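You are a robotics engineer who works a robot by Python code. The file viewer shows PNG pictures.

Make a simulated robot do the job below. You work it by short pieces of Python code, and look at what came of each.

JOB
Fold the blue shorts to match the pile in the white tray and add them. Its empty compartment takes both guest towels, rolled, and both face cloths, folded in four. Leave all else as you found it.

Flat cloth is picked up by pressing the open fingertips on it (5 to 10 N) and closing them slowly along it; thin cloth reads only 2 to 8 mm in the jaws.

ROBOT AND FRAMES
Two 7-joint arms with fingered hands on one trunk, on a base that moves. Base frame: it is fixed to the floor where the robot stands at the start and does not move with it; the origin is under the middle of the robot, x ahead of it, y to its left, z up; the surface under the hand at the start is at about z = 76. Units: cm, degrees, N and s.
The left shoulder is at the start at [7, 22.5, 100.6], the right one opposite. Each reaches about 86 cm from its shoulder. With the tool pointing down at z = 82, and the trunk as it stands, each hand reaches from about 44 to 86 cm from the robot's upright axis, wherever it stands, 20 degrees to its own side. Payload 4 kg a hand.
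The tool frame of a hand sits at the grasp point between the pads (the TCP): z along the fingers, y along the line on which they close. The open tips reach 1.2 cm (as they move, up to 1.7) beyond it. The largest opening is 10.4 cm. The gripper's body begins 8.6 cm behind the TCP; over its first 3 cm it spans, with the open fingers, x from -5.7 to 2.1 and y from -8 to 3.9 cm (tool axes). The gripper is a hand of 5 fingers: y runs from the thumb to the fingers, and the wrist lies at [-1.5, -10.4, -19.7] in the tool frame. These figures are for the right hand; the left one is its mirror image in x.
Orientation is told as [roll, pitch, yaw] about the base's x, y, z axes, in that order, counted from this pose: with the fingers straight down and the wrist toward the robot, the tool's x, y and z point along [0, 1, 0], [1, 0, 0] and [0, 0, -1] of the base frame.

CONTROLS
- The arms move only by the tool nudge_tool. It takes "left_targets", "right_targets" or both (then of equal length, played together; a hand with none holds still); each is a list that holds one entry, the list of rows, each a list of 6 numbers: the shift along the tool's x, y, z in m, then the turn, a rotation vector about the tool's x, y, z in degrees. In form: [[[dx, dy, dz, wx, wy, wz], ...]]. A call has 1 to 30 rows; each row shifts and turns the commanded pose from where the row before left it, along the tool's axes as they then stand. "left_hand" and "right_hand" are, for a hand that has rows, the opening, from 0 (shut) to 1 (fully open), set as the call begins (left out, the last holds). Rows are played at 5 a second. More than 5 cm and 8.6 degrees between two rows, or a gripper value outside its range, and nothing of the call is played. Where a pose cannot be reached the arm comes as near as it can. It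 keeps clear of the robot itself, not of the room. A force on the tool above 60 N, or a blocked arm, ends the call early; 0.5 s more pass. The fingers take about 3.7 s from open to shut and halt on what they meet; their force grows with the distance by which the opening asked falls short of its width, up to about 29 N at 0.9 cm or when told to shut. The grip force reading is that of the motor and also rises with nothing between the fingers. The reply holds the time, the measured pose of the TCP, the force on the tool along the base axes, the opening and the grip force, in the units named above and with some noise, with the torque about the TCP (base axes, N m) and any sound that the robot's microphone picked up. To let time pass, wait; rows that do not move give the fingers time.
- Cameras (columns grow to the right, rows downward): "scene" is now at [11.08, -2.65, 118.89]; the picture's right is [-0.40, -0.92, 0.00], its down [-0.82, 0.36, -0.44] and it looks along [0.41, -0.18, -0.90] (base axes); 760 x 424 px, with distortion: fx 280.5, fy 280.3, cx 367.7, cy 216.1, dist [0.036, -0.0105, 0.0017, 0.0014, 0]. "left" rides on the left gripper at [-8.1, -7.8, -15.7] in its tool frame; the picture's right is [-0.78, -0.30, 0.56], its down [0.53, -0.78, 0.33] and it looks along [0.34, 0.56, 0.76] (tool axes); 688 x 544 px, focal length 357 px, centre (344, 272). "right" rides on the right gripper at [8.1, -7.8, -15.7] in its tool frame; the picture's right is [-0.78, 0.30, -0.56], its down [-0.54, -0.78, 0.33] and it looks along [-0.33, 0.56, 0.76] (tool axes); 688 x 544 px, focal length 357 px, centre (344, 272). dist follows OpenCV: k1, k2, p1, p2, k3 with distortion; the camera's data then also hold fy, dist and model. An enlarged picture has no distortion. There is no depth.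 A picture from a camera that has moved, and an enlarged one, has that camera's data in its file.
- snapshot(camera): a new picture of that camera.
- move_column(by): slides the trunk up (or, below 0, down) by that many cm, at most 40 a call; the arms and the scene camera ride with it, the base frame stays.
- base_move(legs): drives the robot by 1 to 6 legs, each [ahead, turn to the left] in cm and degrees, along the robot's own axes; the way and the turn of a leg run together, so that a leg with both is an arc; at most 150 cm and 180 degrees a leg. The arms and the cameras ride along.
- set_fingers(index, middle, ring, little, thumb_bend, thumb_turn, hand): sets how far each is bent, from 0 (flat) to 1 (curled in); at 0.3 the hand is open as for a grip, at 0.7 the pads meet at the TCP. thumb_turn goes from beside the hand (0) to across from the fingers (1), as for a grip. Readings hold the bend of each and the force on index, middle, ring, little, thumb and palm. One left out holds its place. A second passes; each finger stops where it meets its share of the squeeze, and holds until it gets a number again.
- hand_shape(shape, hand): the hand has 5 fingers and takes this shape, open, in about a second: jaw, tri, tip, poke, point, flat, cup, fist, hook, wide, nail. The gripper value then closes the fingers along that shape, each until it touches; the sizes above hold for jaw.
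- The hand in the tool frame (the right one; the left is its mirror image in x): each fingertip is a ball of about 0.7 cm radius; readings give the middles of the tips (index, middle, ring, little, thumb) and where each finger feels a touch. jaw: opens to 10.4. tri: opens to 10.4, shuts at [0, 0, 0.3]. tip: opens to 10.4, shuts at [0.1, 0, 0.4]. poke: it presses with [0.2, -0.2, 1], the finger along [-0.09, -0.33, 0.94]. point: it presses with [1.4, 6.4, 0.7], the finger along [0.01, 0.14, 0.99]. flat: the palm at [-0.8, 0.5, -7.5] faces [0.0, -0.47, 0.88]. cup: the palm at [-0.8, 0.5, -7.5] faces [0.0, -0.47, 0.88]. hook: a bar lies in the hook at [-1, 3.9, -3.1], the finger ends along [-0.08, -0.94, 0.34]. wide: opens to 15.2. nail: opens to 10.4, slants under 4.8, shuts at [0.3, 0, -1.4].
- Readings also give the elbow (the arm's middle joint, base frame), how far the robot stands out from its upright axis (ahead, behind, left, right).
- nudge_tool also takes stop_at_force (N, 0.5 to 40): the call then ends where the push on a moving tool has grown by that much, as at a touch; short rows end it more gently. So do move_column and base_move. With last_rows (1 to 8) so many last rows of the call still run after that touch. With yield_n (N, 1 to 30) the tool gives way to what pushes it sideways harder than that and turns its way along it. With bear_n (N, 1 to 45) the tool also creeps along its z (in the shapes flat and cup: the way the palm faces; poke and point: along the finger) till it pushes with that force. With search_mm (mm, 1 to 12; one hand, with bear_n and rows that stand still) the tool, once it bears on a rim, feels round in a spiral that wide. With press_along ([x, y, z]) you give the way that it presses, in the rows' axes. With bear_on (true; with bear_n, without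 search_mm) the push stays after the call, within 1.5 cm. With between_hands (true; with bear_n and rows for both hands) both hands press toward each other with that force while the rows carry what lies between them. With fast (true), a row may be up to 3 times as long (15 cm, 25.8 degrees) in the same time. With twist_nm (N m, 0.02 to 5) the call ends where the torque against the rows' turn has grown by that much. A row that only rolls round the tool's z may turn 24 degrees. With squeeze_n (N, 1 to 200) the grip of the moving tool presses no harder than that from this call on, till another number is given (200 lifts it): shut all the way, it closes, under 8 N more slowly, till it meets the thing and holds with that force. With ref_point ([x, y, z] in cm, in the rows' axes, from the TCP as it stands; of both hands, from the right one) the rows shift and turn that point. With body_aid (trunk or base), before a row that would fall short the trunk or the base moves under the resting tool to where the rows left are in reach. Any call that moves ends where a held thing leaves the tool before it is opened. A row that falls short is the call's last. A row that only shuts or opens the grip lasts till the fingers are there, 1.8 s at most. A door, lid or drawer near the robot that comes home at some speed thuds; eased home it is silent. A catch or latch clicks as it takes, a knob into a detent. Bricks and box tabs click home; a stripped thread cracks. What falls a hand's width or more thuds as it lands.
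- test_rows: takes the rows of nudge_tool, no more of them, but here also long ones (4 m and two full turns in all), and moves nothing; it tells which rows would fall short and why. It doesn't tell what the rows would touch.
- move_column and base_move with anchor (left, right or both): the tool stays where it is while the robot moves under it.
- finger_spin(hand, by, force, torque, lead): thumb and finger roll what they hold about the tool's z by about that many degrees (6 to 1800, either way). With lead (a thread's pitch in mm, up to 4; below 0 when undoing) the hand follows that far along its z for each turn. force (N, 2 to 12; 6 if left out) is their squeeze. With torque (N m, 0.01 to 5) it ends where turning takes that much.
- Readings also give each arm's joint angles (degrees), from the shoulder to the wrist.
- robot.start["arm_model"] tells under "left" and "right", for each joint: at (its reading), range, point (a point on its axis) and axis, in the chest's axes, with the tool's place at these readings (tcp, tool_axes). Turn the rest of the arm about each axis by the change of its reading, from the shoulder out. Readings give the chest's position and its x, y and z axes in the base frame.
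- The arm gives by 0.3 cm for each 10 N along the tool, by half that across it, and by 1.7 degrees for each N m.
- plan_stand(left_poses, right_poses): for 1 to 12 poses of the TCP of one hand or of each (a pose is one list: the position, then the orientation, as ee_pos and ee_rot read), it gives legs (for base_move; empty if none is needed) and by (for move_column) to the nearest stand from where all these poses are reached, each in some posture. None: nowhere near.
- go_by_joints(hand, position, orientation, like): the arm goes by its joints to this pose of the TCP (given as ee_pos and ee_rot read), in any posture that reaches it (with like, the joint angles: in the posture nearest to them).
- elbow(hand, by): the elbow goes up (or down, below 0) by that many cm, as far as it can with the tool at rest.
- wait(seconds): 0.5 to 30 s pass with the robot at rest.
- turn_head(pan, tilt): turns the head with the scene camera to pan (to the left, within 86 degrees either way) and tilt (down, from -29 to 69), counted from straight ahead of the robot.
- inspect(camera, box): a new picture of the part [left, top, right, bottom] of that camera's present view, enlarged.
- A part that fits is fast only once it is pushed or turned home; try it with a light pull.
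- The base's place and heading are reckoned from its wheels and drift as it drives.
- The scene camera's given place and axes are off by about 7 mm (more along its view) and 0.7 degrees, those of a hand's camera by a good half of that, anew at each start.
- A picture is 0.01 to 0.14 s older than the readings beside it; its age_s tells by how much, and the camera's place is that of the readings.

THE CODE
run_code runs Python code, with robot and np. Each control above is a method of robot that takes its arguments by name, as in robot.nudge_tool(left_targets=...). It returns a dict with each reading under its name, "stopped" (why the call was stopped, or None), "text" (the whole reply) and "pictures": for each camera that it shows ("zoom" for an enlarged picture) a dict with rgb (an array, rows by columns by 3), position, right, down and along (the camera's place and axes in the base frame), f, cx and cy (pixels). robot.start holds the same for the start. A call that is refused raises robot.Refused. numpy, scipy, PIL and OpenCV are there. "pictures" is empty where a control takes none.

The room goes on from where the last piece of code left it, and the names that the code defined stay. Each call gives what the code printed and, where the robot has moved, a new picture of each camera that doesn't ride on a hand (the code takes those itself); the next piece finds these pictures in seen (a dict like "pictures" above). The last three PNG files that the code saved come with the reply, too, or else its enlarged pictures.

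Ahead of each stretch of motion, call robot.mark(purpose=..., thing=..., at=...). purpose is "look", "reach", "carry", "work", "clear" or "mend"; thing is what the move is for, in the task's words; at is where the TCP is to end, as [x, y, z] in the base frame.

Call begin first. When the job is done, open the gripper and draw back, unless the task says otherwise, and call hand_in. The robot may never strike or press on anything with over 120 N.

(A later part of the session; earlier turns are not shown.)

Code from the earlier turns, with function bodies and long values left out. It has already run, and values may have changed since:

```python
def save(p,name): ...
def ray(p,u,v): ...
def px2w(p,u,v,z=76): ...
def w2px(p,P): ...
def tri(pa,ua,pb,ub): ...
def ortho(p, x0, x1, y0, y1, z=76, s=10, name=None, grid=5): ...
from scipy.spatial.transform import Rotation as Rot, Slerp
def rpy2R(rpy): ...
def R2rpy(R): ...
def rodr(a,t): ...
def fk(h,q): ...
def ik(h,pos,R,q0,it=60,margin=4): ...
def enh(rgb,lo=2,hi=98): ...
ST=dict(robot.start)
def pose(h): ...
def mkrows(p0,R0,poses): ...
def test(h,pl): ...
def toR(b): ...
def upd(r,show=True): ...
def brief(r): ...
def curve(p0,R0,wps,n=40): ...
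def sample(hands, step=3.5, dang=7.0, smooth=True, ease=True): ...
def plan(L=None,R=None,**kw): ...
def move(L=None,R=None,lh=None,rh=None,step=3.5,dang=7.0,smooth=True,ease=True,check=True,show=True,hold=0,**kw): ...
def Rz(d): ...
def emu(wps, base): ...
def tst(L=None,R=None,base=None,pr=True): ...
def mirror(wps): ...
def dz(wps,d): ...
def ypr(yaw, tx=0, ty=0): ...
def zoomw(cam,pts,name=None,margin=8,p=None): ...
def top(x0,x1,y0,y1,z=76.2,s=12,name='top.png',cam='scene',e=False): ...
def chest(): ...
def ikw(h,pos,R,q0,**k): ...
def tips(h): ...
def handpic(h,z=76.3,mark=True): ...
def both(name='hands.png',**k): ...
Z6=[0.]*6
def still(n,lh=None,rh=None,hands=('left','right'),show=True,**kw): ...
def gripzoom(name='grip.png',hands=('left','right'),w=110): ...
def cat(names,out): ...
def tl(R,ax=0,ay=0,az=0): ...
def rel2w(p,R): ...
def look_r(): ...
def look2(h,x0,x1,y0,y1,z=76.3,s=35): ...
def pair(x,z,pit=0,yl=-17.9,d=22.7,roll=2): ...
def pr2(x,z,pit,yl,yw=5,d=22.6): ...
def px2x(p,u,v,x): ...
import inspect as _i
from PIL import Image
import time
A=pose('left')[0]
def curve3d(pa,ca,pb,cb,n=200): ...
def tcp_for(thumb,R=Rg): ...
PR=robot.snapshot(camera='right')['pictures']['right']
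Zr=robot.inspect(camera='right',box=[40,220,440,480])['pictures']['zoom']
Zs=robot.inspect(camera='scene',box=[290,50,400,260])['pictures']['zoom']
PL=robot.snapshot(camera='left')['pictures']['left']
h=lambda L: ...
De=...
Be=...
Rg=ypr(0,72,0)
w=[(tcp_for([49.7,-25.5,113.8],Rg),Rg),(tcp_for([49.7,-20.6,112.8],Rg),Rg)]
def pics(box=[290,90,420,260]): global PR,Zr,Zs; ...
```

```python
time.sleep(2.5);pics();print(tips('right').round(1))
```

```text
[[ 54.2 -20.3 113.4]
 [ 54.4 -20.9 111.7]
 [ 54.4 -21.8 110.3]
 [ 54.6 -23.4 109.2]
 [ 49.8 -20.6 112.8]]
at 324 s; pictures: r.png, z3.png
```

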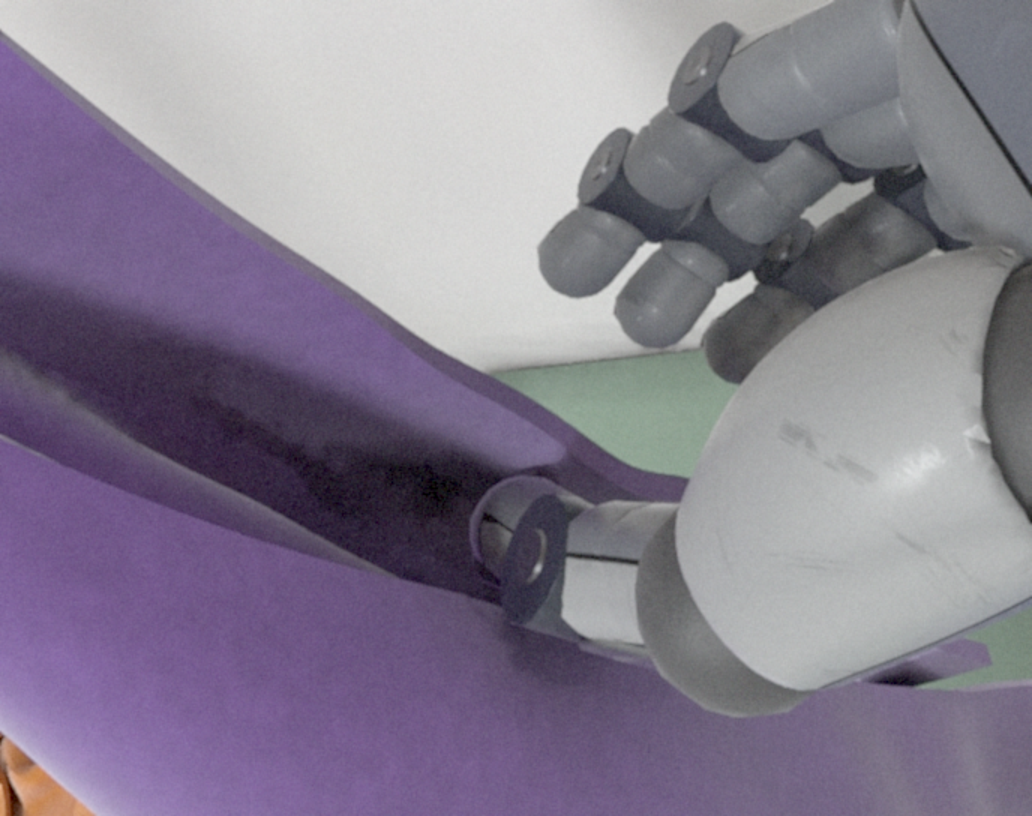

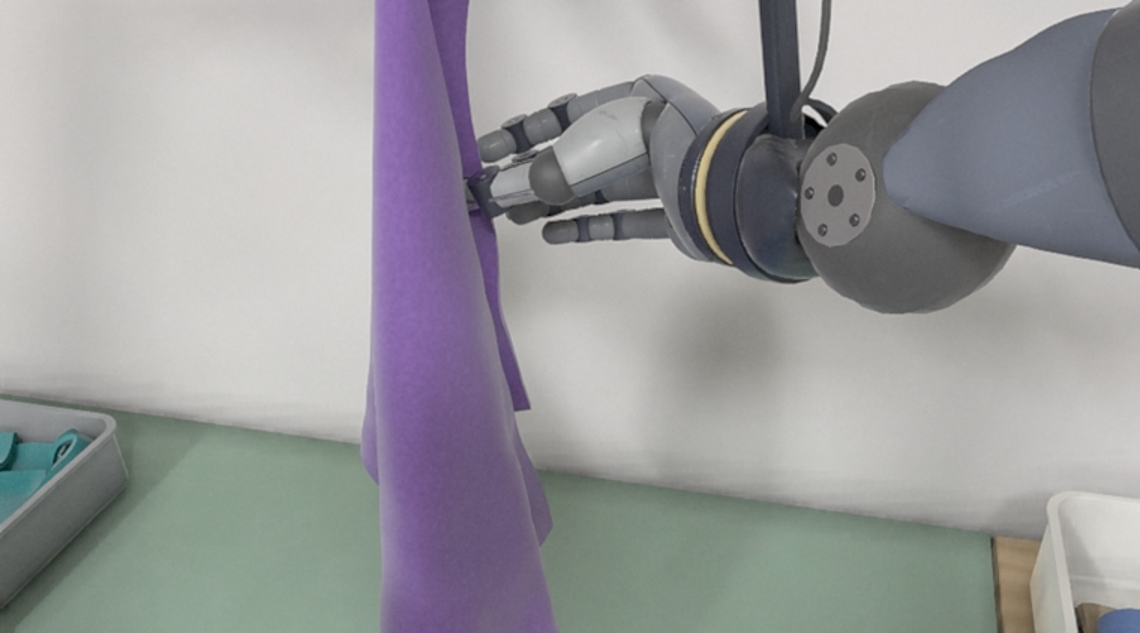

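```python
g=lambda L:[(x/1.5,y/1.5) for x,y in L]
B,e=tri(Zs,g([(530,409)])[0],Zr,g([(989,655)])[0]);print(B.round(1),e,np.linalg.norm(B-A))
print(curve3d(Zr,g([(0,32),(200,190),(400,325),(570,428),(680,478)]),Zs,g([(469,0),(467,70),(472,130),(479,175),(495,220),(499,260),(503,310),(530,409)])).round(1))
print(curve3d(Zr,g([(0,436),(200,520),(400,580),(500,602),(900,686),(1030,680)]),Zs,g([(430,0),(445,100),(465,190),(485,280),(505,370),(516,420),(535,470),(552,525)])).round(1))
```

```text
[ 53.4 -22.4  99.3] 0.2690577478235203 28.35835162813217
[[ 50.2 -21.8 121.8   1.9]
 [ 50.4 -21.7 120.1   0. ]
 [ 51.1 -21.2 116.4   0. ]
 [ 51.5 -21.3 112.7   0. ]
 [ 52.  -21.6 110.2   0. ]]
[[ 47.1 -21.7 120.5   0. ]
 [ 47.4 -21.7 118.2   0. ]
 [ 48.1 -21.7 115.2   0. ]
 [ 48.5 -21.7 113.4   0. ]
 [ 51.8 -21.8 101.7   0. ]
 [ 54.5 -21.9  95.    0. ]]
at 324 s; pictures: none, as the robot has not moved
```

```python
w=[([53.0,-20.5,107.5],Rg),([54.0,-20.4,101.7],Rg)]
r=move(R=w,step=1.2,rh=0.24)
time.sleep(1.5);pics([290,130,420,270]);print(tips('right').round(1))
```

```text
t 326.4 stopped: None base [-6.47, -41.97, 0.8] chest z 108.21
  L [47.98, -19.95, 127.01] [0.1, -36.0, -72.1] F [-2.6, -2.3, 3.2] open 0.58 grip 8.8 [0.1, 0.0, 0.0, 0.0, 0.1, 0.0]
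  R [53.88, -20.43, 101.71] [72.0, 0.1, 0.0] F [0.1, 0.7, 1.5] open 2.5 grip 0.0 [0.1, 0.1, 0.0, 0.0, 0.1, 0.0]
  > right joints allow a turn about the tool's z of: [120.0, -120.0]
[[ 55.9 -19.9 102.1]
 [ 55.8 -20.4 100.6]
 [ 55.9 -21.2  99.2]
 [ 56.  -22.9  98.2]
 [ 51.9 -20.2 101.6]]
at 327 s; pictures: scene, r.png, z3.png
```

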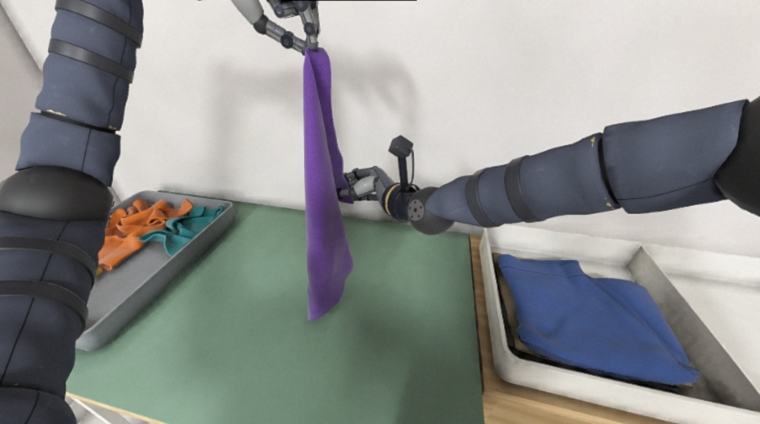

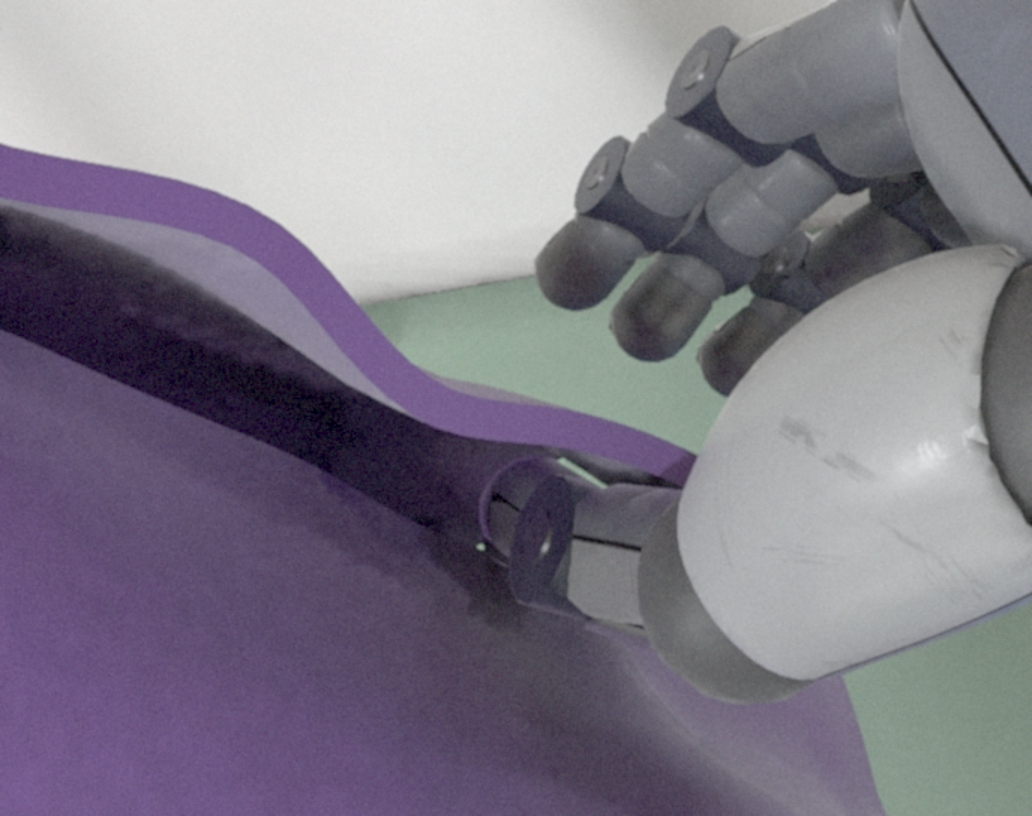

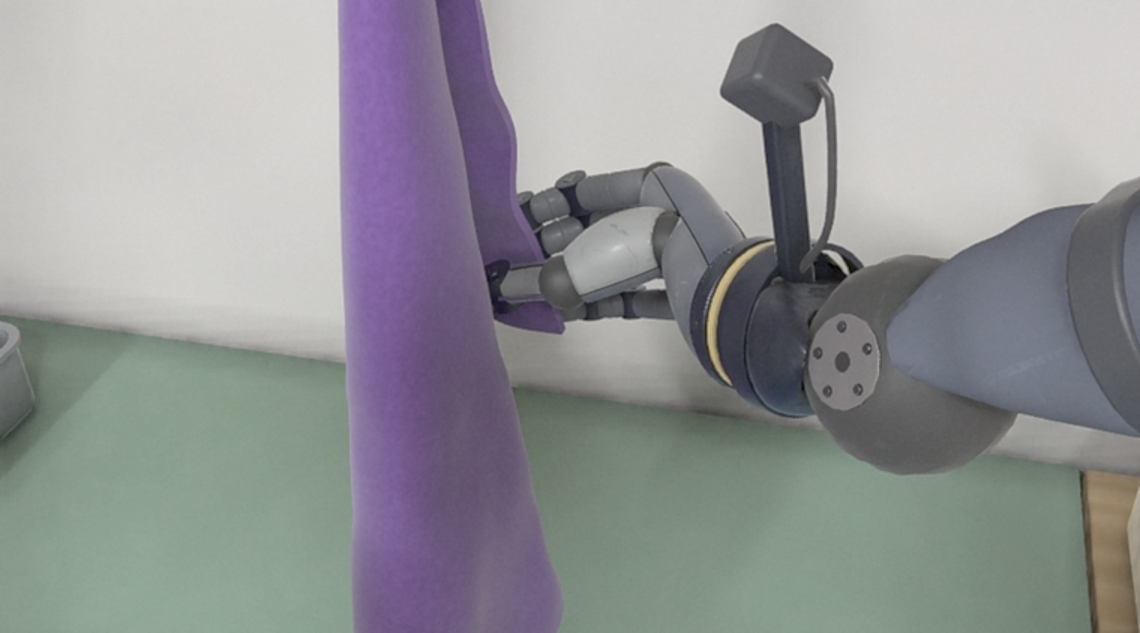

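```python
for nm,u in [('B',(563,333)),('BC',(495,318)),('AB',(540,255)),('AB2',(516,190))]:
    print(nm,[px2x(Zs,u[0]/1.5,u[1]/1.5,x).round(1).tolist() for x in (52.5,53.5,54.5)])
print(curve3d(Zr,g([(0,175),(230,220),(420,395),(560,428),(690,470)]),Zs,g([(478,0),(490,80),(512,130),(515,195),(540,255),(563,333)])).round(1))
for u in [(560,460),(607,487),(480,546)]:
    print([px2x(Zr,u[0]/1.5,u[1]/1.5,x).round(1).tolist() for x in (53,54,55)])
```

```text
B [[52.5, -24.6, 99.4], [53.5, -24.2, 98.7], [54.5, -23.9, 98.0]]
BC [[52.5, -21.4, 99.7], [53.5, -21.0, 99.0], [54.5, -20.6, 98.3]]
AB [[52.5, -23.7, 103.3], [53.5, -23.3, 102.7], [54.5, -23.0, 102.0]]
AB2 [[52.5, -22.8, 106.2], [53.5, -22.4, 105.7], [54.5, -22.0, 105.1]]
[[ 50.3 -23.  111.3   0. ]
 [ 51.3 -23.2 109.4   0. ]
 [ 51.  -23.4 106.5   0. ]
 [ 51.6 -23.7 104.7   0. ]
 [ 52.2 -24.  102.5   0. ]]
[[53.0, -20.7, 101.3], [54.0, -18.9, 99.5], [55.0, -17.1, 97.6]]
[[53.0, -21.0, 100.5], [54.0, -19.3, 98.5], [55.0, -17.5, 96.5]]
[[53.0, -16.2, 98.0], [54.0, -13.8, 95.6], [55.0, -11.4, 93.2]]
at 327 s; pictures: none, as the robot has not moved
```

```python
r=move(R=[([52.9,-21.5,102.2],Rg)],step=0.3,rh=0.0,squeeze_n=10,hold=4)
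pics([290,130,420,270]);print(ST['right_fingertips'],ST['right_joint angles'])
```

```text
t 329.1 stopped: None base [-6.47, -41.97, 0.8] chest z 108.2
  L [48.0, -19.95, 126.99] [0.0, -36.0, -72.0] F [-2.4, -2.1, 3.3] open 0.58 grip 8.6 [0.1, 0.1, 0.0, 0.0, 0.0, 0.1]
  R [52.9, -21.47, 102.22] [71.9, 0.1, 0.0] F [1.1, 1.0, 1.0] open 0.0 grip 10.3 [0.0, 0.1, 0.1, 0.0, 0.1, 0.0]
  > right joints allow a turn about the tool's z of: [130.0, -130.0]
[[0.65, 0.6, 0.49], [-1.18, 0.32, 0.5], [-2.77, -0.02, -0.03], [-4.19, 0.2, -1.12], [0.0, -0.79, 0.39]] [122.4, 0.8, -135.1, 91.6, 159.0, 25.3, 56.3]
at 330 s; pictures: scene, r.png, z3.png
```

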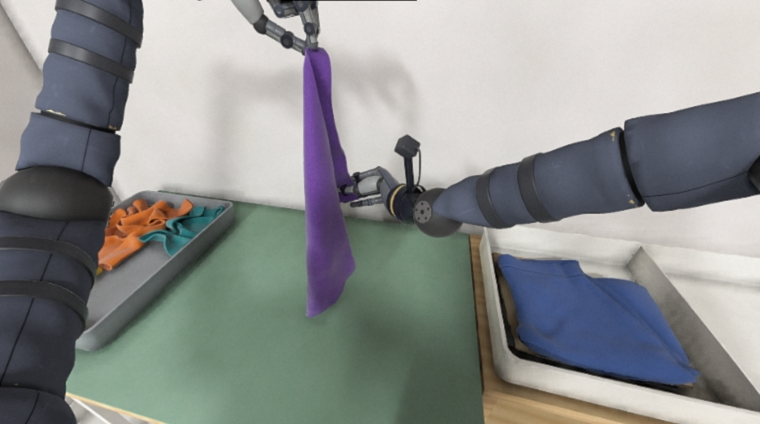

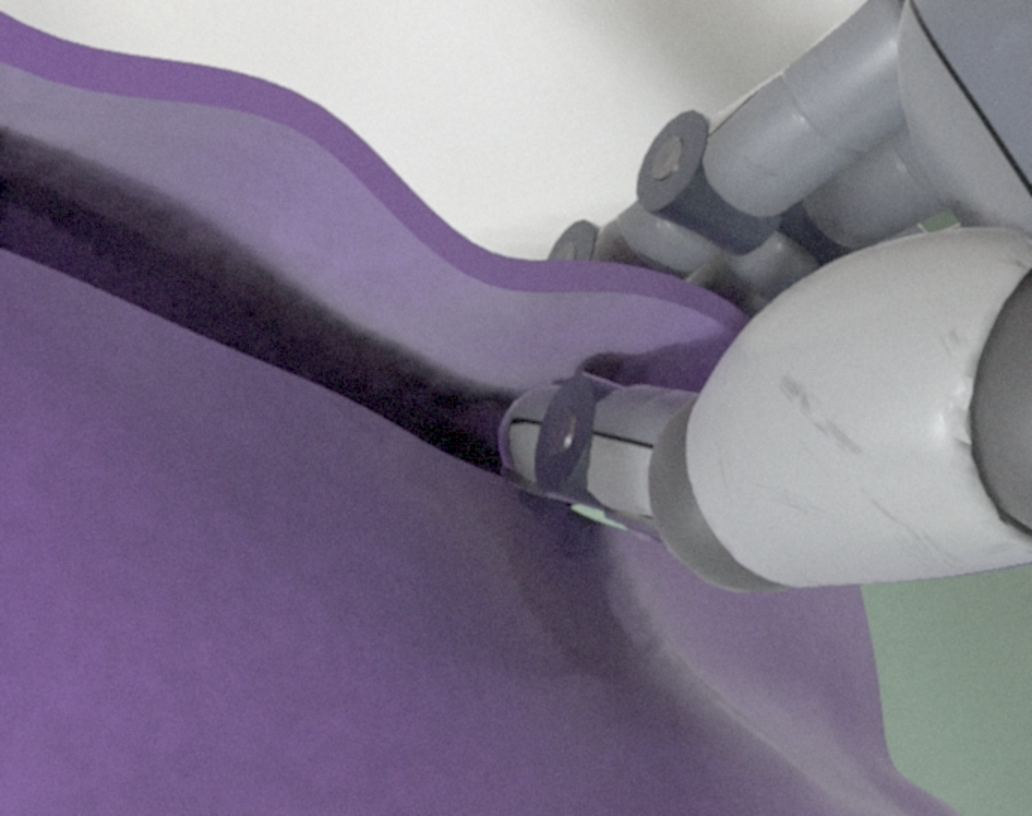

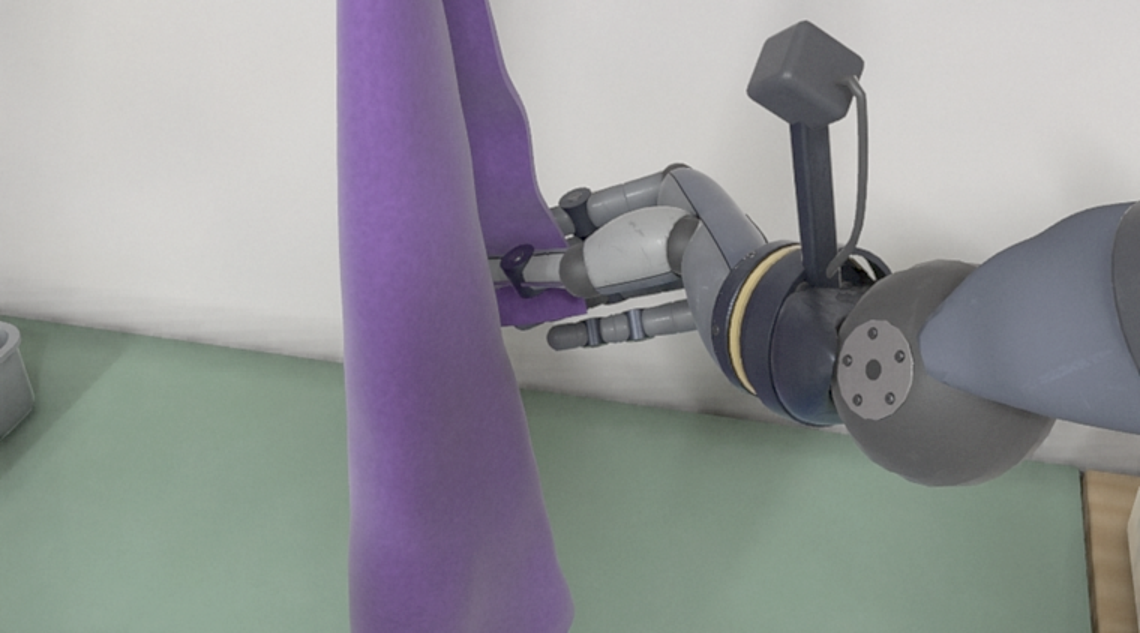

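```python
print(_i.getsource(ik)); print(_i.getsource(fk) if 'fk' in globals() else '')
print(ST['right_elbow'],ST['left_elbow'])
p,R=pose('right');W=p+R@np.array([-1.5,-10.4,-19.7]);f=W-np.array(ST['right_elbow']);print('forearm',(f/np.linalg.norm(f)).round(2),'j7 axis',(R@np.array([0,0.602,0.798])).round(2))
```

```text
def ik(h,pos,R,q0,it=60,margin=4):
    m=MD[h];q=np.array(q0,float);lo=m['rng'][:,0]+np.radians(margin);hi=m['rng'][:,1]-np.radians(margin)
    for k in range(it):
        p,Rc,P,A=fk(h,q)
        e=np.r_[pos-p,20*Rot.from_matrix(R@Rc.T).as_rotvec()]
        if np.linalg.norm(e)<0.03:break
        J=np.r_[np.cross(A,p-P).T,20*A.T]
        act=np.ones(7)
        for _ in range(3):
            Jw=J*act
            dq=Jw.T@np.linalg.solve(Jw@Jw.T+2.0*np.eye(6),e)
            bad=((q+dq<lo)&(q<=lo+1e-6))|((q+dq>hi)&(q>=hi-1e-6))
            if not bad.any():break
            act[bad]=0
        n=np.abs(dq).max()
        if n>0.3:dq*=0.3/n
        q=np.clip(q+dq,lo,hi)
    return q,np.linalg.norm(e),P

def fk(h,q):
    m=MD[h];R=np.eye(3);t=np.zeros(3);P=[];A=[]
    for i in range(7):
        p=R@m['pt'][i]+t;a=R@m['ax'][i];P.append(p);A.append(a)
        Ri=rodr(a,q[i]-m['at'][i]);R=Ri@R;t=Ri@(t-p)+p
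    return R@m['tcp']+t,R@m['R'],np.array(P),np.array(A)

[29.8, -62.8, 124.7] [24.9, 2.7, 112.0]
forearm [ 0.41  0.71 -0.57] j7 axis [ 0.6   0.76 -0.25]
at 330 s; pictures: none, as the robot has not moved
```

```python
from scipy.spatial.transform import Slerp
def simpath(h,w,n=8,q0=None,pr=True):
    q=np.array(q0 if q0 is not None else ST[h+'_joint angles'],float);p0,R0=pose(h);out=[]
    for p1,o in w:
        R1=toR(o);sl=Slerp([0,1],Rot.from_matrix([R0,R1]))
        for t in np.linspace(0,1,n+1)[1:]:
            q,e,P=ikw(h,p0+(np.array(p1)-p0)*t,sl(t).as_matrix(),q)
        if pr:print(q,e,'elbow',P[3])
        p0,R0=np.array(p1,float),R1
    return q
Rf=rpy2R([0,-40,15])
print('direct');simpath('right',[([54,-33,106],ypr(0,55,-10)),([53,-42,116],ypr(5,25,-28)),([52,-45,123],Rf)])
print('via inward');simpath('right',[([54,-33,106],rpy2R([35,-35,45])),([53,-42,116],rpy2R([10,-40,45])),([52,-45,123],Rf)])
print('via down');simpath('right',[([54,-33,106],ypr(20,35,10)),([53,-42,116],ypr(25,10,-10)),([52,-45,123],Rf)])
```

```text
direct
[ 137.3   11.7 -143.   101.4  160.    16.5   41.7] 0.09 elbow [ 24.5 -69.3 131. ]
[ 150.8   23.6 -143.    99.6  160.    -1.3    9.1] 5.81 elbow [ 17.7 -76.  134.3]
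[ 158.6   25.7 -143.    96.9  160.    -6.1   -7.6] 8.43 elbow [ 13.9 -77.2 135.8]
via inward
[ 122.7   18.6 -135.3   82.9   59.1   30.5   88.9] 0.0 elbow [ 28.8 -72.9 124.1]
[ 144.    31.8 -136.7  100.4   58.4    8.6   79.9] 0.0 elbow [ 19.5 -80.1 130.7]
[ 155.    26.8 -125.6  108.2   62.4  -42.6   90.4] 0.0 elbow [ 15.2 -77.4 135.1]
via down
[ 130.5   14.5 -128.9   84.2  140.7  -22.4   40.5] 0.0 elbow [ 26.7 -70.5 128.2]
[ 151.    16.2 -134.9   88.7  129.2  -33.2   31.3] 0.03 elbow [ 18.1 -71.8 135.6]
[ 165.9   17.2 -140.8  108.1   62.9  -29.4  101.9] 0.0 elbow [ 10.6 -72.6 138.8]
at 330 s; pictures: none, as the robot has not moved
```

```python
Lw=[([49.5,-20,125.5],[0,-36,-68]),([51,-20,124.3],[0,-36,-60]),([52,-20,123.5],[0,-36,-52])]
Rw=[([54,-32,106],rpy2R([35,-32,45])),([53,-41.5,116],rpy2R([10,-33,42])),([52,-44.7,123.5],rpy2R([0,-35,22]))]
robot.mark(purpose='work',thing='spread the purple guest towel',at=[52,-44.7,123.5])
r=move(L=Lw,R=Rw,step=2.0,dang=7)
print(ST['right_joint angles'],ST['left_joint angles'],ST['right_fingertips'],ST['left_fingertips'])
time.sleep(1)
Zs=robot.inspect(camera='scene',box=[240,20,560,380])['pictures']['zoom'];Image.fromarray((255*(Zs['rgb']/255.)**0.65).astype(np.uint8)).resize((1520,844)).save('z3.png')
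PL,PR=both(mark=False)
```

```text
t 335.0 stopped: None base [-6.47, -41.98, 0.8] chest z 108.26
  L [51.97, -20.08, 123.46] [-0.2, -36.0, -52.3] F [-1.4, -2.7, 3.4] open 0.56 grip 8.9 [0.0, 0.0, 0.1, 0.0, 0.0, 0.0]
  R [51.99, -44.9, 123.39] [0.2, -35.4, 22.0] F [-0.3, 1.1, -0.1] open 0.0 grip 10.5 [0.0, 0.0, 0.0, 0.1, 0.0, 0.1]
  > left joints allow a turn about the tool's z of: [70.0, -180.0]
  > right joints allow a turn about the tool's z of: [150.0, -150.0]
[125.1, 36.3, -87.2, 103.7, 64.9, -60.4, 60.5] [90.1, 49.4, -40.0, 84.2, 105.3, -69.4, -14.6] [[0.65, 0.6, 0.49], [-1.18, 0.32, 0.5], [-2.77, -0.02, -0.03], [-4.19, 0.2, -1.12], [0.0, -0.79, 0.39]] [[-0.81, 0.83, 0.33], [0.84, 0.29, 0.12], [2.57, -0.49, -6.54], [3.69, -0.5, -6.91], [-0.08, -0.4, -0.02]]
at 337 s; pictures: scene, z3.png, hands.png
```

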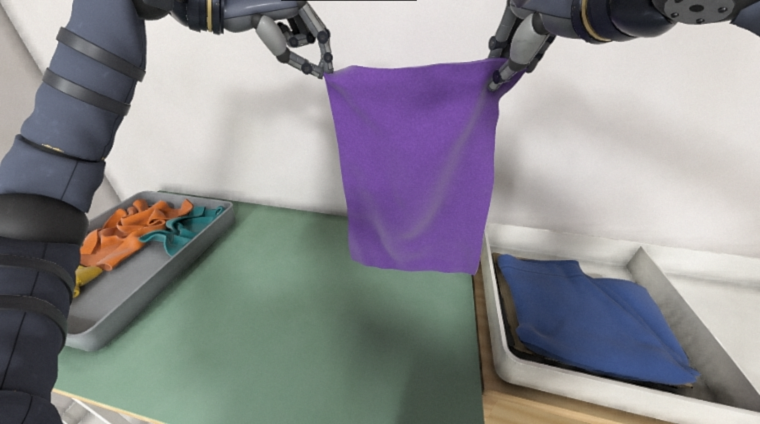

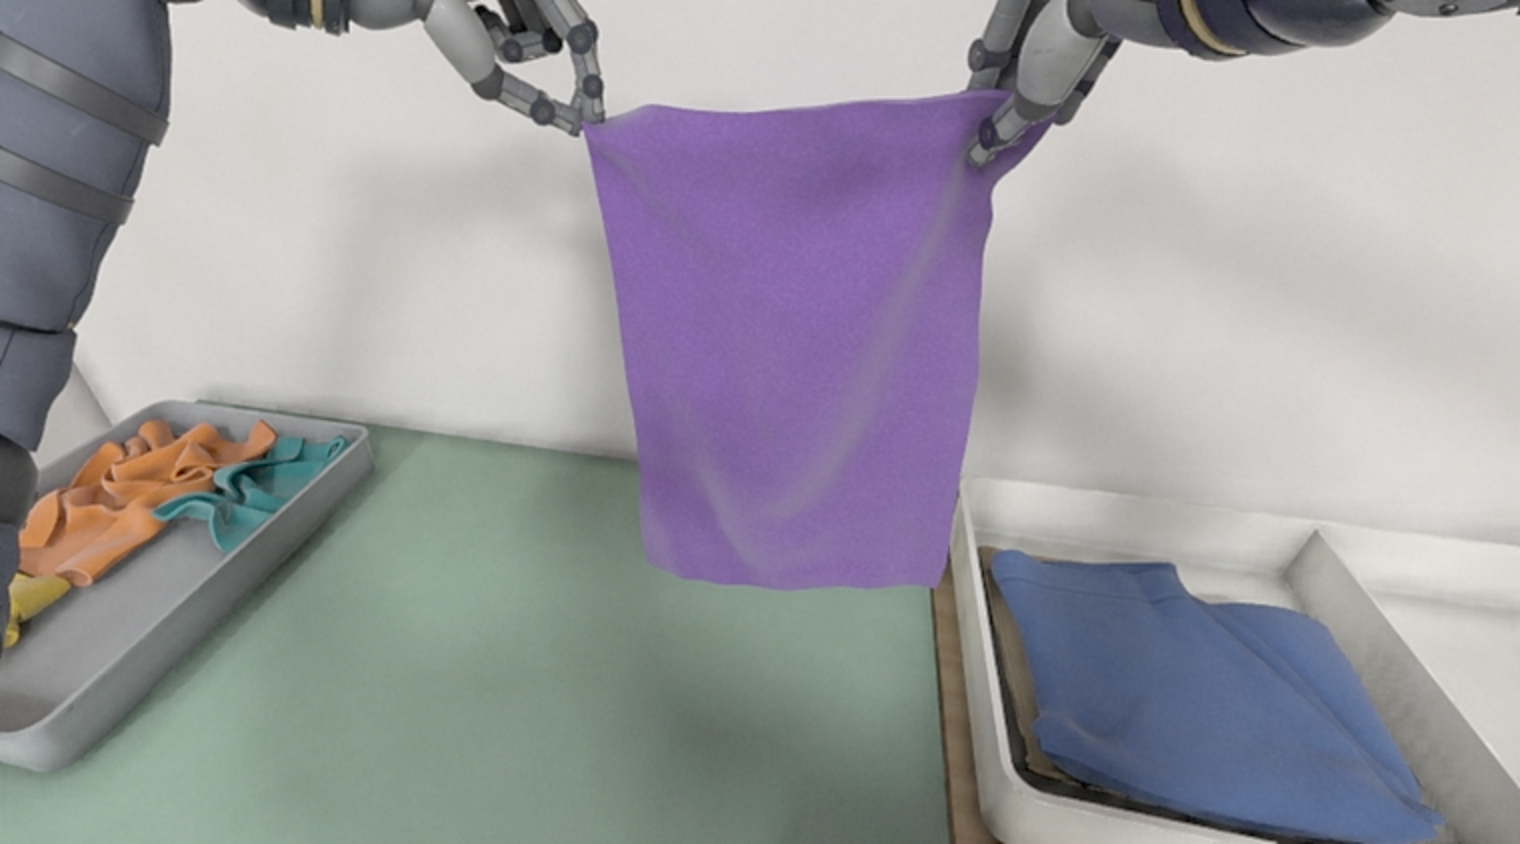

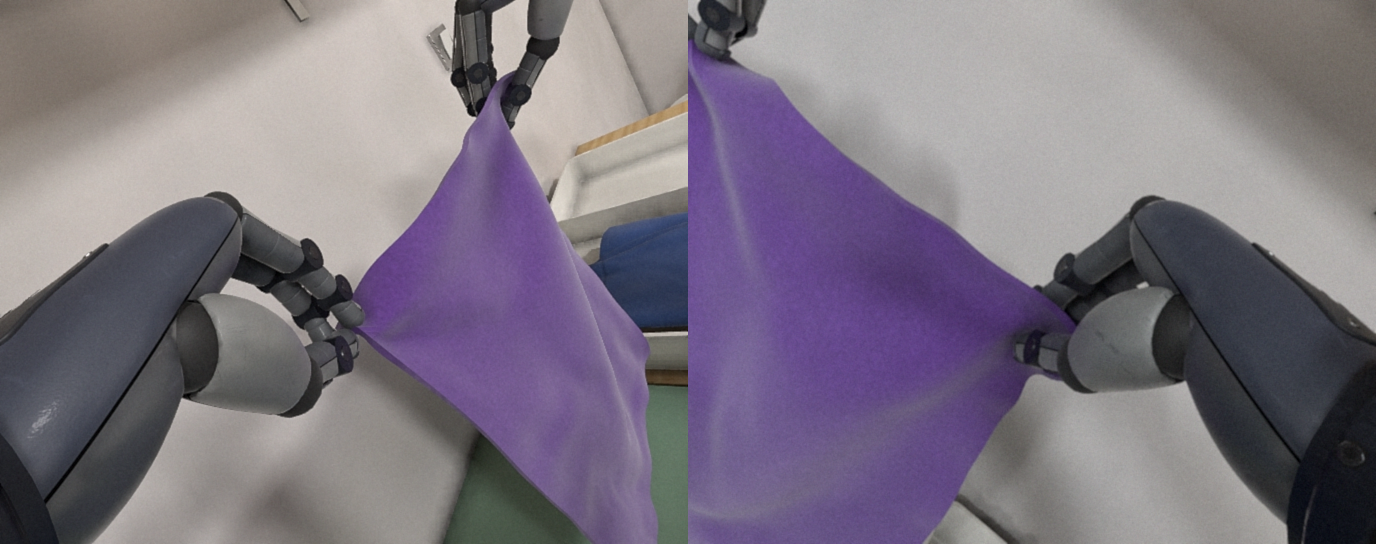

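```python
Zs=robot.inspect(camera='scene',box=[240,20,560,380])['pictures']['zoom'];Image.fromarray((255*(Zs['rgb']/255.)**0.65).astype(np.uint8)).resize((1520,844)).save('z3.png')
PL=robot.snapshot(camera='left')['pictures']['left']
for nm,u in [('A',(584,124)),('top',(960,93)),('B',(1055,120)),('C',(936,587)),('D',(646,562)),('thumb',(980,158))]:
    print(nm,px2x(Zs,u[0]/2,u[1]/2,52).round(1))
Lw=[([63,-19,123],[0,-42,-45]),([65,-19,118],[0,-42,-42]),([60,-19,110.5],[0,-38,-42]),([50,-19,99.5],[0,-26,-42]),([40,-19,88.5],[0,-14,-42])]
Rw=[([63,-43.7,120.5],[0,-42,18]),([65,-43.7,115],[0,-42,15]),([60.5,-43.7,107.5],[0,-35,12]),([51.3,-43.7,96.8],[0,-20,8]),([42.3,-43.7,86.5],[0,-2,5])]
tst(L=Lw,R=Rw)
simpath('right',Rw);simpath('left',Lw)
```

```text
A [ 52.  -20.8 122.8]
top [ 52.  -43.3 125.3]
B [ 52.  -48.5 124.2]
C [ 52.  -49.9  88. ]
D [ 52.  -23.6  84.3]
thumb [ 52.  -45.1 122.1]
every row is in reach
[116.2  28.6 -91.5  89.1  47.7 -50.2  65.3] 0.0 elbow [ 28.3 -77.8 121.4]
[110.6  27.6 -93.5  89.7  37.6 -51.2  72.8] 0.01 elbow [ 29.7 -77.2 118.8]
[107.6  29.3 -95.7 100.9  36.3 -61.4  79.7] 0.01 elbow [ 29.9 -78.1 117.1]
[103.6  29.1 -98.6 114.6  42.5 -75.5  88.5] 0.0 elbow [ 30.5 -78.  115. ]
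[  96.5   26.6 -101.3  120.6   51.2  -81.7   95.9] 0.0 elbow [ 31.6 -76.7 111.3]
[ 90.6  39.5 -41.8  65.3  99.3 -60.7 -24.5] 0.0 elbow [ 26.4   1.2 110. ]
[ 84.5  40.6 -42.6  68.7  96.9 -54.3 -24.2] 0.01 elbow [ 26.1   1.7 107.2]
[ 73.4  51.  -43.2  87.2  95.3 -49.7 -17. ] 0.02 elbow [ 21.4   5.9 103.4]
[ 61.4  66.6 -46.8 110.7  90.  -46.5  -5.1] 0.0 elbow [ 13.3  10.7 102.5]
[ 50.2  78.6 -53.2 127.9  78.3 -41.7   5.7] 0.0 elbow [  6.9  12.9 104. ]
at 337 s; pictures: scene, z3.png
```

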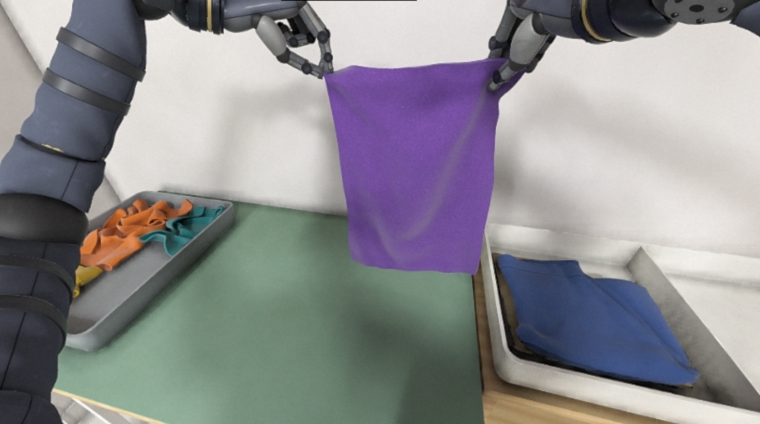

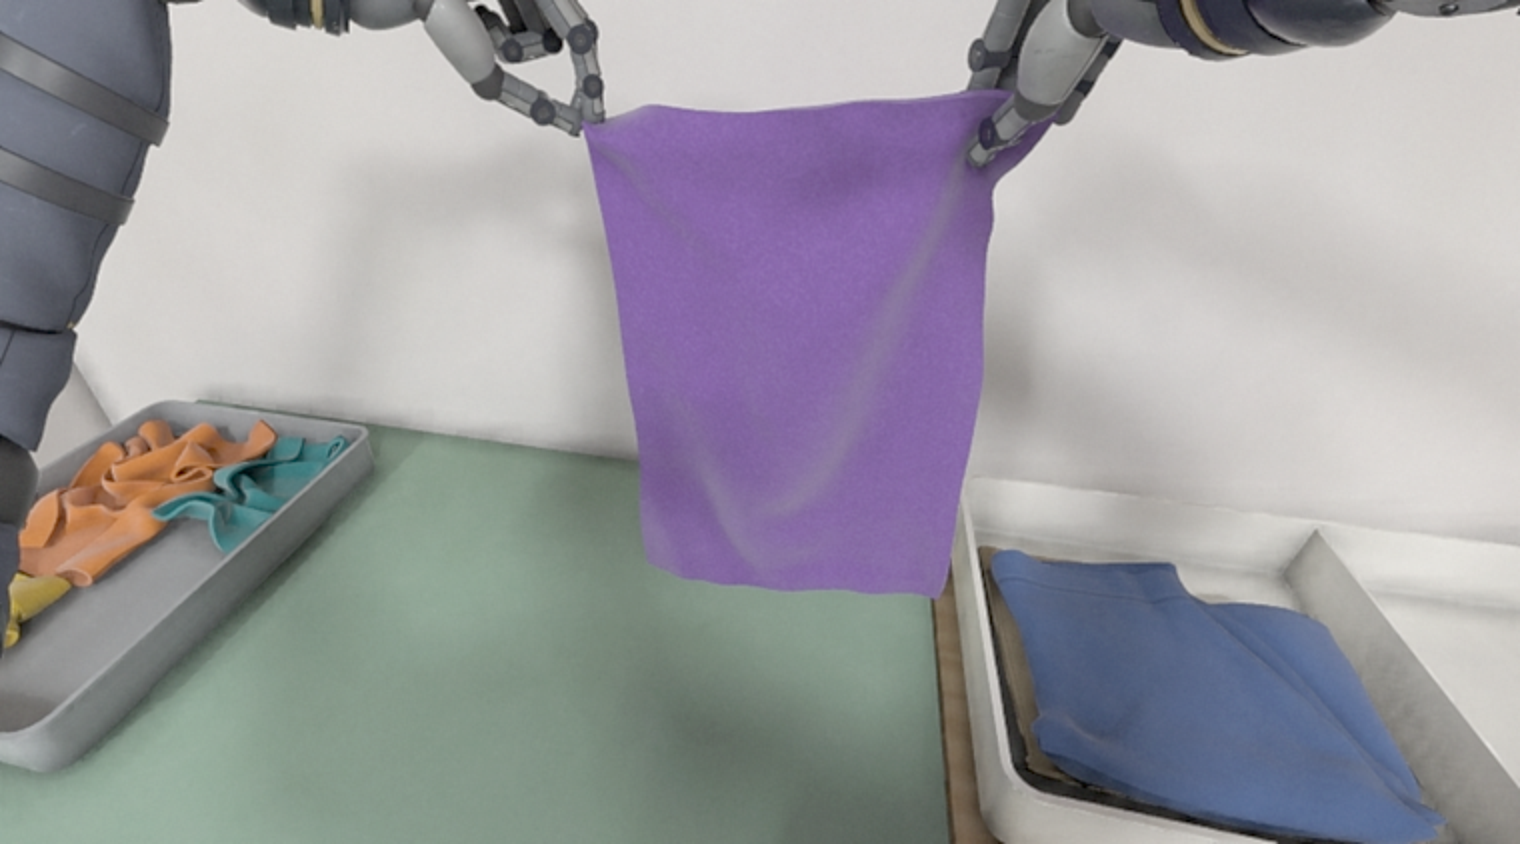

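```python
Lw=[([62,-17.5,122],[0,-42,-45]),([64.5,-17,116.5],[0,-42,-42]),([59.5,-17,109],[0,-38,-42]),([50,-17,98.5],[0,-26,-42]),([41,-17,88],[0,-14,-42])]
Rw=[([62,-42.2,119.3],[0,-42,18]),([64.5,-41.7,113.5],[0,-42,15]),([60,-41.7,106],[0,-35,12]),([51.3,-41.7,95.8],[0,-20,8]),([43.3,-41.7,86.0],[0,-2,5])]
robot.mark(purpose='work',thing='lay the purple guest towel flat',at=[43.3,-41.7,86])
r=move(L=Lw,R=Rw,step=2.4,dang=7)
upd(robot.turn_head(pan=10,tilt=50),False)
S=robot.snapshot(camera='scene')['pictures']['scene']
top(10,80,-56,0,z=76.3,s=12)
PL,PR=both(mark=False)
```

```text
t 342.5 stopped: None base [-6.47, -41.98, 0.8] chest z 108.16
  L [41.1, -16.98, 88.02] [0.3, -14.1, -41.8] F [-0.6, -1.1, 3.3] open 0.56 grip 8.3 [0.0, 0.0, 0.0, 0.0, 0.0, 0.1]
  R [43.2, -41.64, 86.0] [0.0, -2.0, 5.0] F [0.6, 0.8, 0.6] open 0.0 grip 9.7 [0.1, 0.0, 0.0, 0.1, 0.1, 0.0]
  > left joints allow a turn about the tool's z of: [190.0, -140.0]
  > right joints allow a turn about the tool's z of: [100.0, -240.0]
at 344 s; pictures: scene, top.png, hands.png
```

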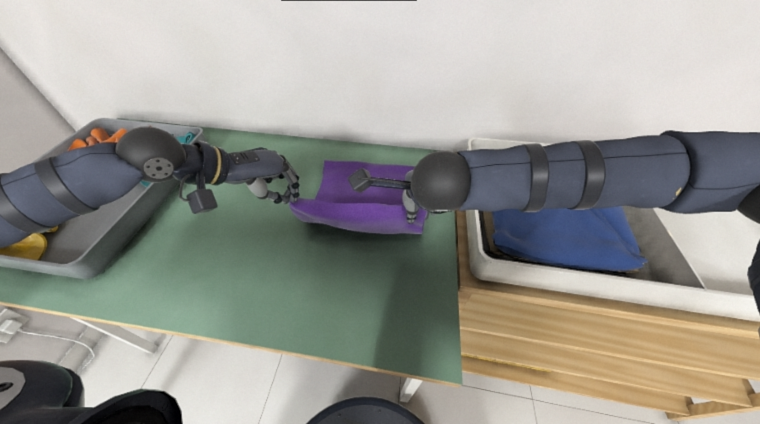

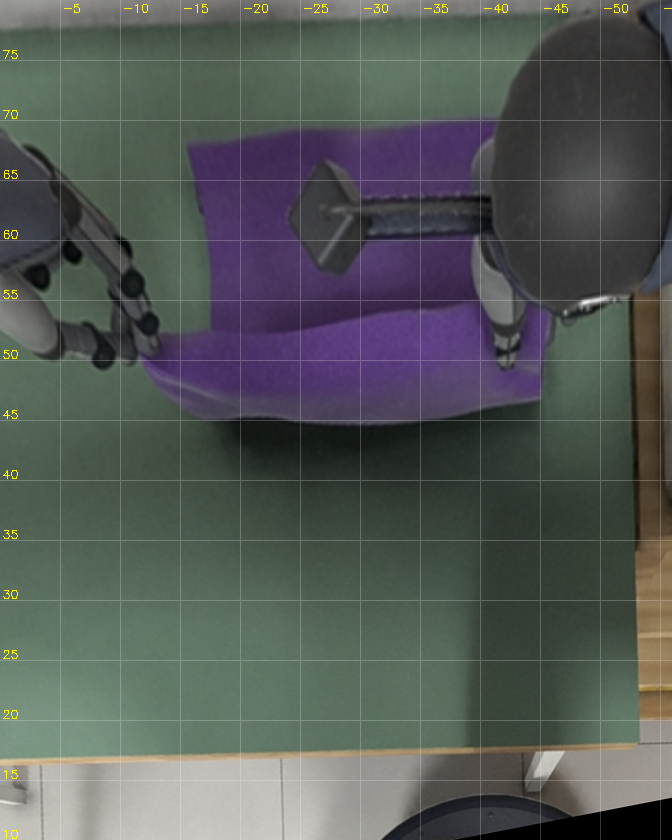

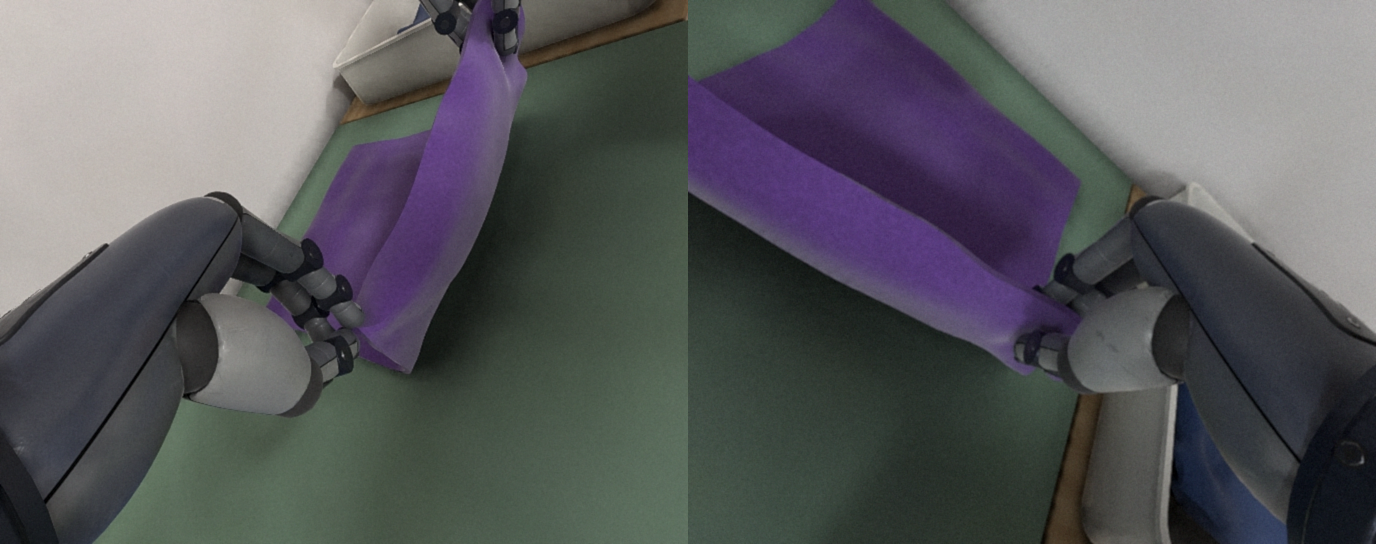

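```python
robot.mark(purpose='work',thing='draw the purple guest towel to the table edge',at=[16.3,-42,86])
r=upd(robot.base_move(legs=[[-27,0]]))
print(ST['left_joint angles'],ST['right_joint angles'],ST['left_fingertips'])
Z=top(5,65,-56,-4,z=76.3,s=14)
PL,PR=both(mark=False)
```

```text
t 346.2 stopped: None base [-32.76, -42.19, 1.8] chest z 108.16
  L [14.11, -16.84, 88.04] [0.3, -14.1, -41.2] F [-1.4, 0.0, 2.1] open 0.56 grip 9.0 [0.0, 0.0, 0.0, 0.0, 0.0, 0.1]
  R [16.5, -41.45, 86.04] [0.0, -2.1, 5.7] F [0.4, -1.2, -0.9] open 0.0 grip 9.5 [0.1, 0.1, 0.1, 0.0, 0.0, 0.1]
[46.8, 79.4, -50.1, 124.5, 82.6, -40.7, -0.6] [96.0, 22.7, -101.5, 116.5, 51.4, -81.2, 96.1] [[-0.81, 0.83, 0.33], [0.86, 0.28, 0.19], [2.57, -0.49, -6.54], [3.69, -0.5, -6.91], [-0.08, -0.4, -0.02]]
at 346 s; pictures: scene, top.png, hands.png
```

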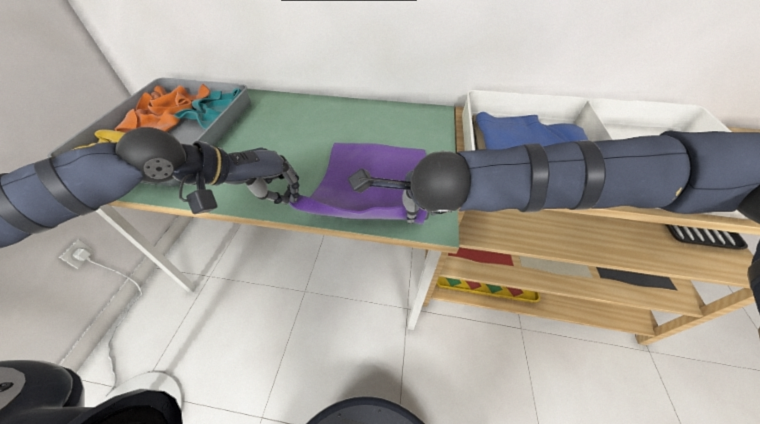

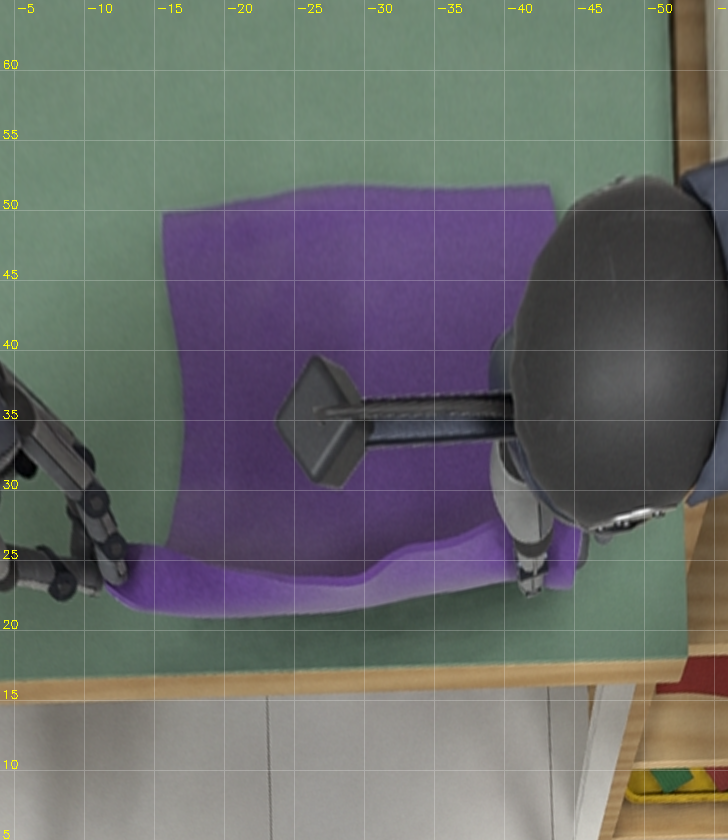

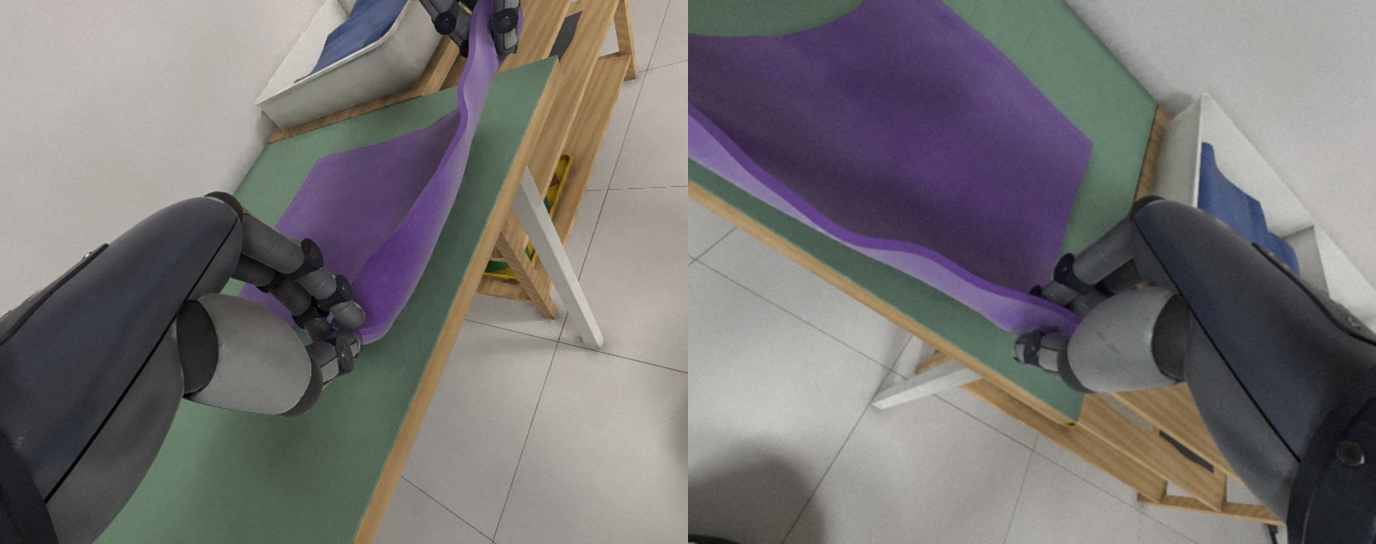

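```python
r=upd(robot.test_rows(left_targets=[[Z6]]),False) if False else None
PL=robot.snapshot(camera='left')['pictures']['left'];PR=robot.snapshot(camera='right')['pictures']['right'];S=robot.snapshot(camera='scene')['pictures']['scene']
print(PL['position'],PR['position'],S['position'])
Zl=robot.inspect(camera='left',box=[290,0,590,240])['pictures']['zoom'];Image.fromarray((255*(Zl['rgb']/255.)**0.65).astype(np.uint8)).resize((1376,1088)).save('l.png')
for P,us in ((PL,[(552,60),(470,280),(355,540)]),(PR,[(2,182),(200,312),(388,421)])):
    print([px2w(P,*u,76).round(1).tolist() for u in us])
ortho(PL,10,55,-55,-10,z=76.1,s=16,name='a.png');ortho(PR,10,55,-55,-10,z=76.1,s=16,name='b.png');cat(['a.png','b.png'],'ab.png')
```

```text
[  0.31 -15.52 101.26] [  7.51 -34.21 101.32] [-19.68 -40.44 128.23]
[[19.3, -54.2, 76.0], [16.8, -26.9, 76.0], [16.2, -5.5, 76.0]]
[[17.1, -21.7, 76.0], [17.3, -35.3, 76.0], [18.6, -53.4, 76.0]]
at 346 s; pictures: l.png, ab.png
```

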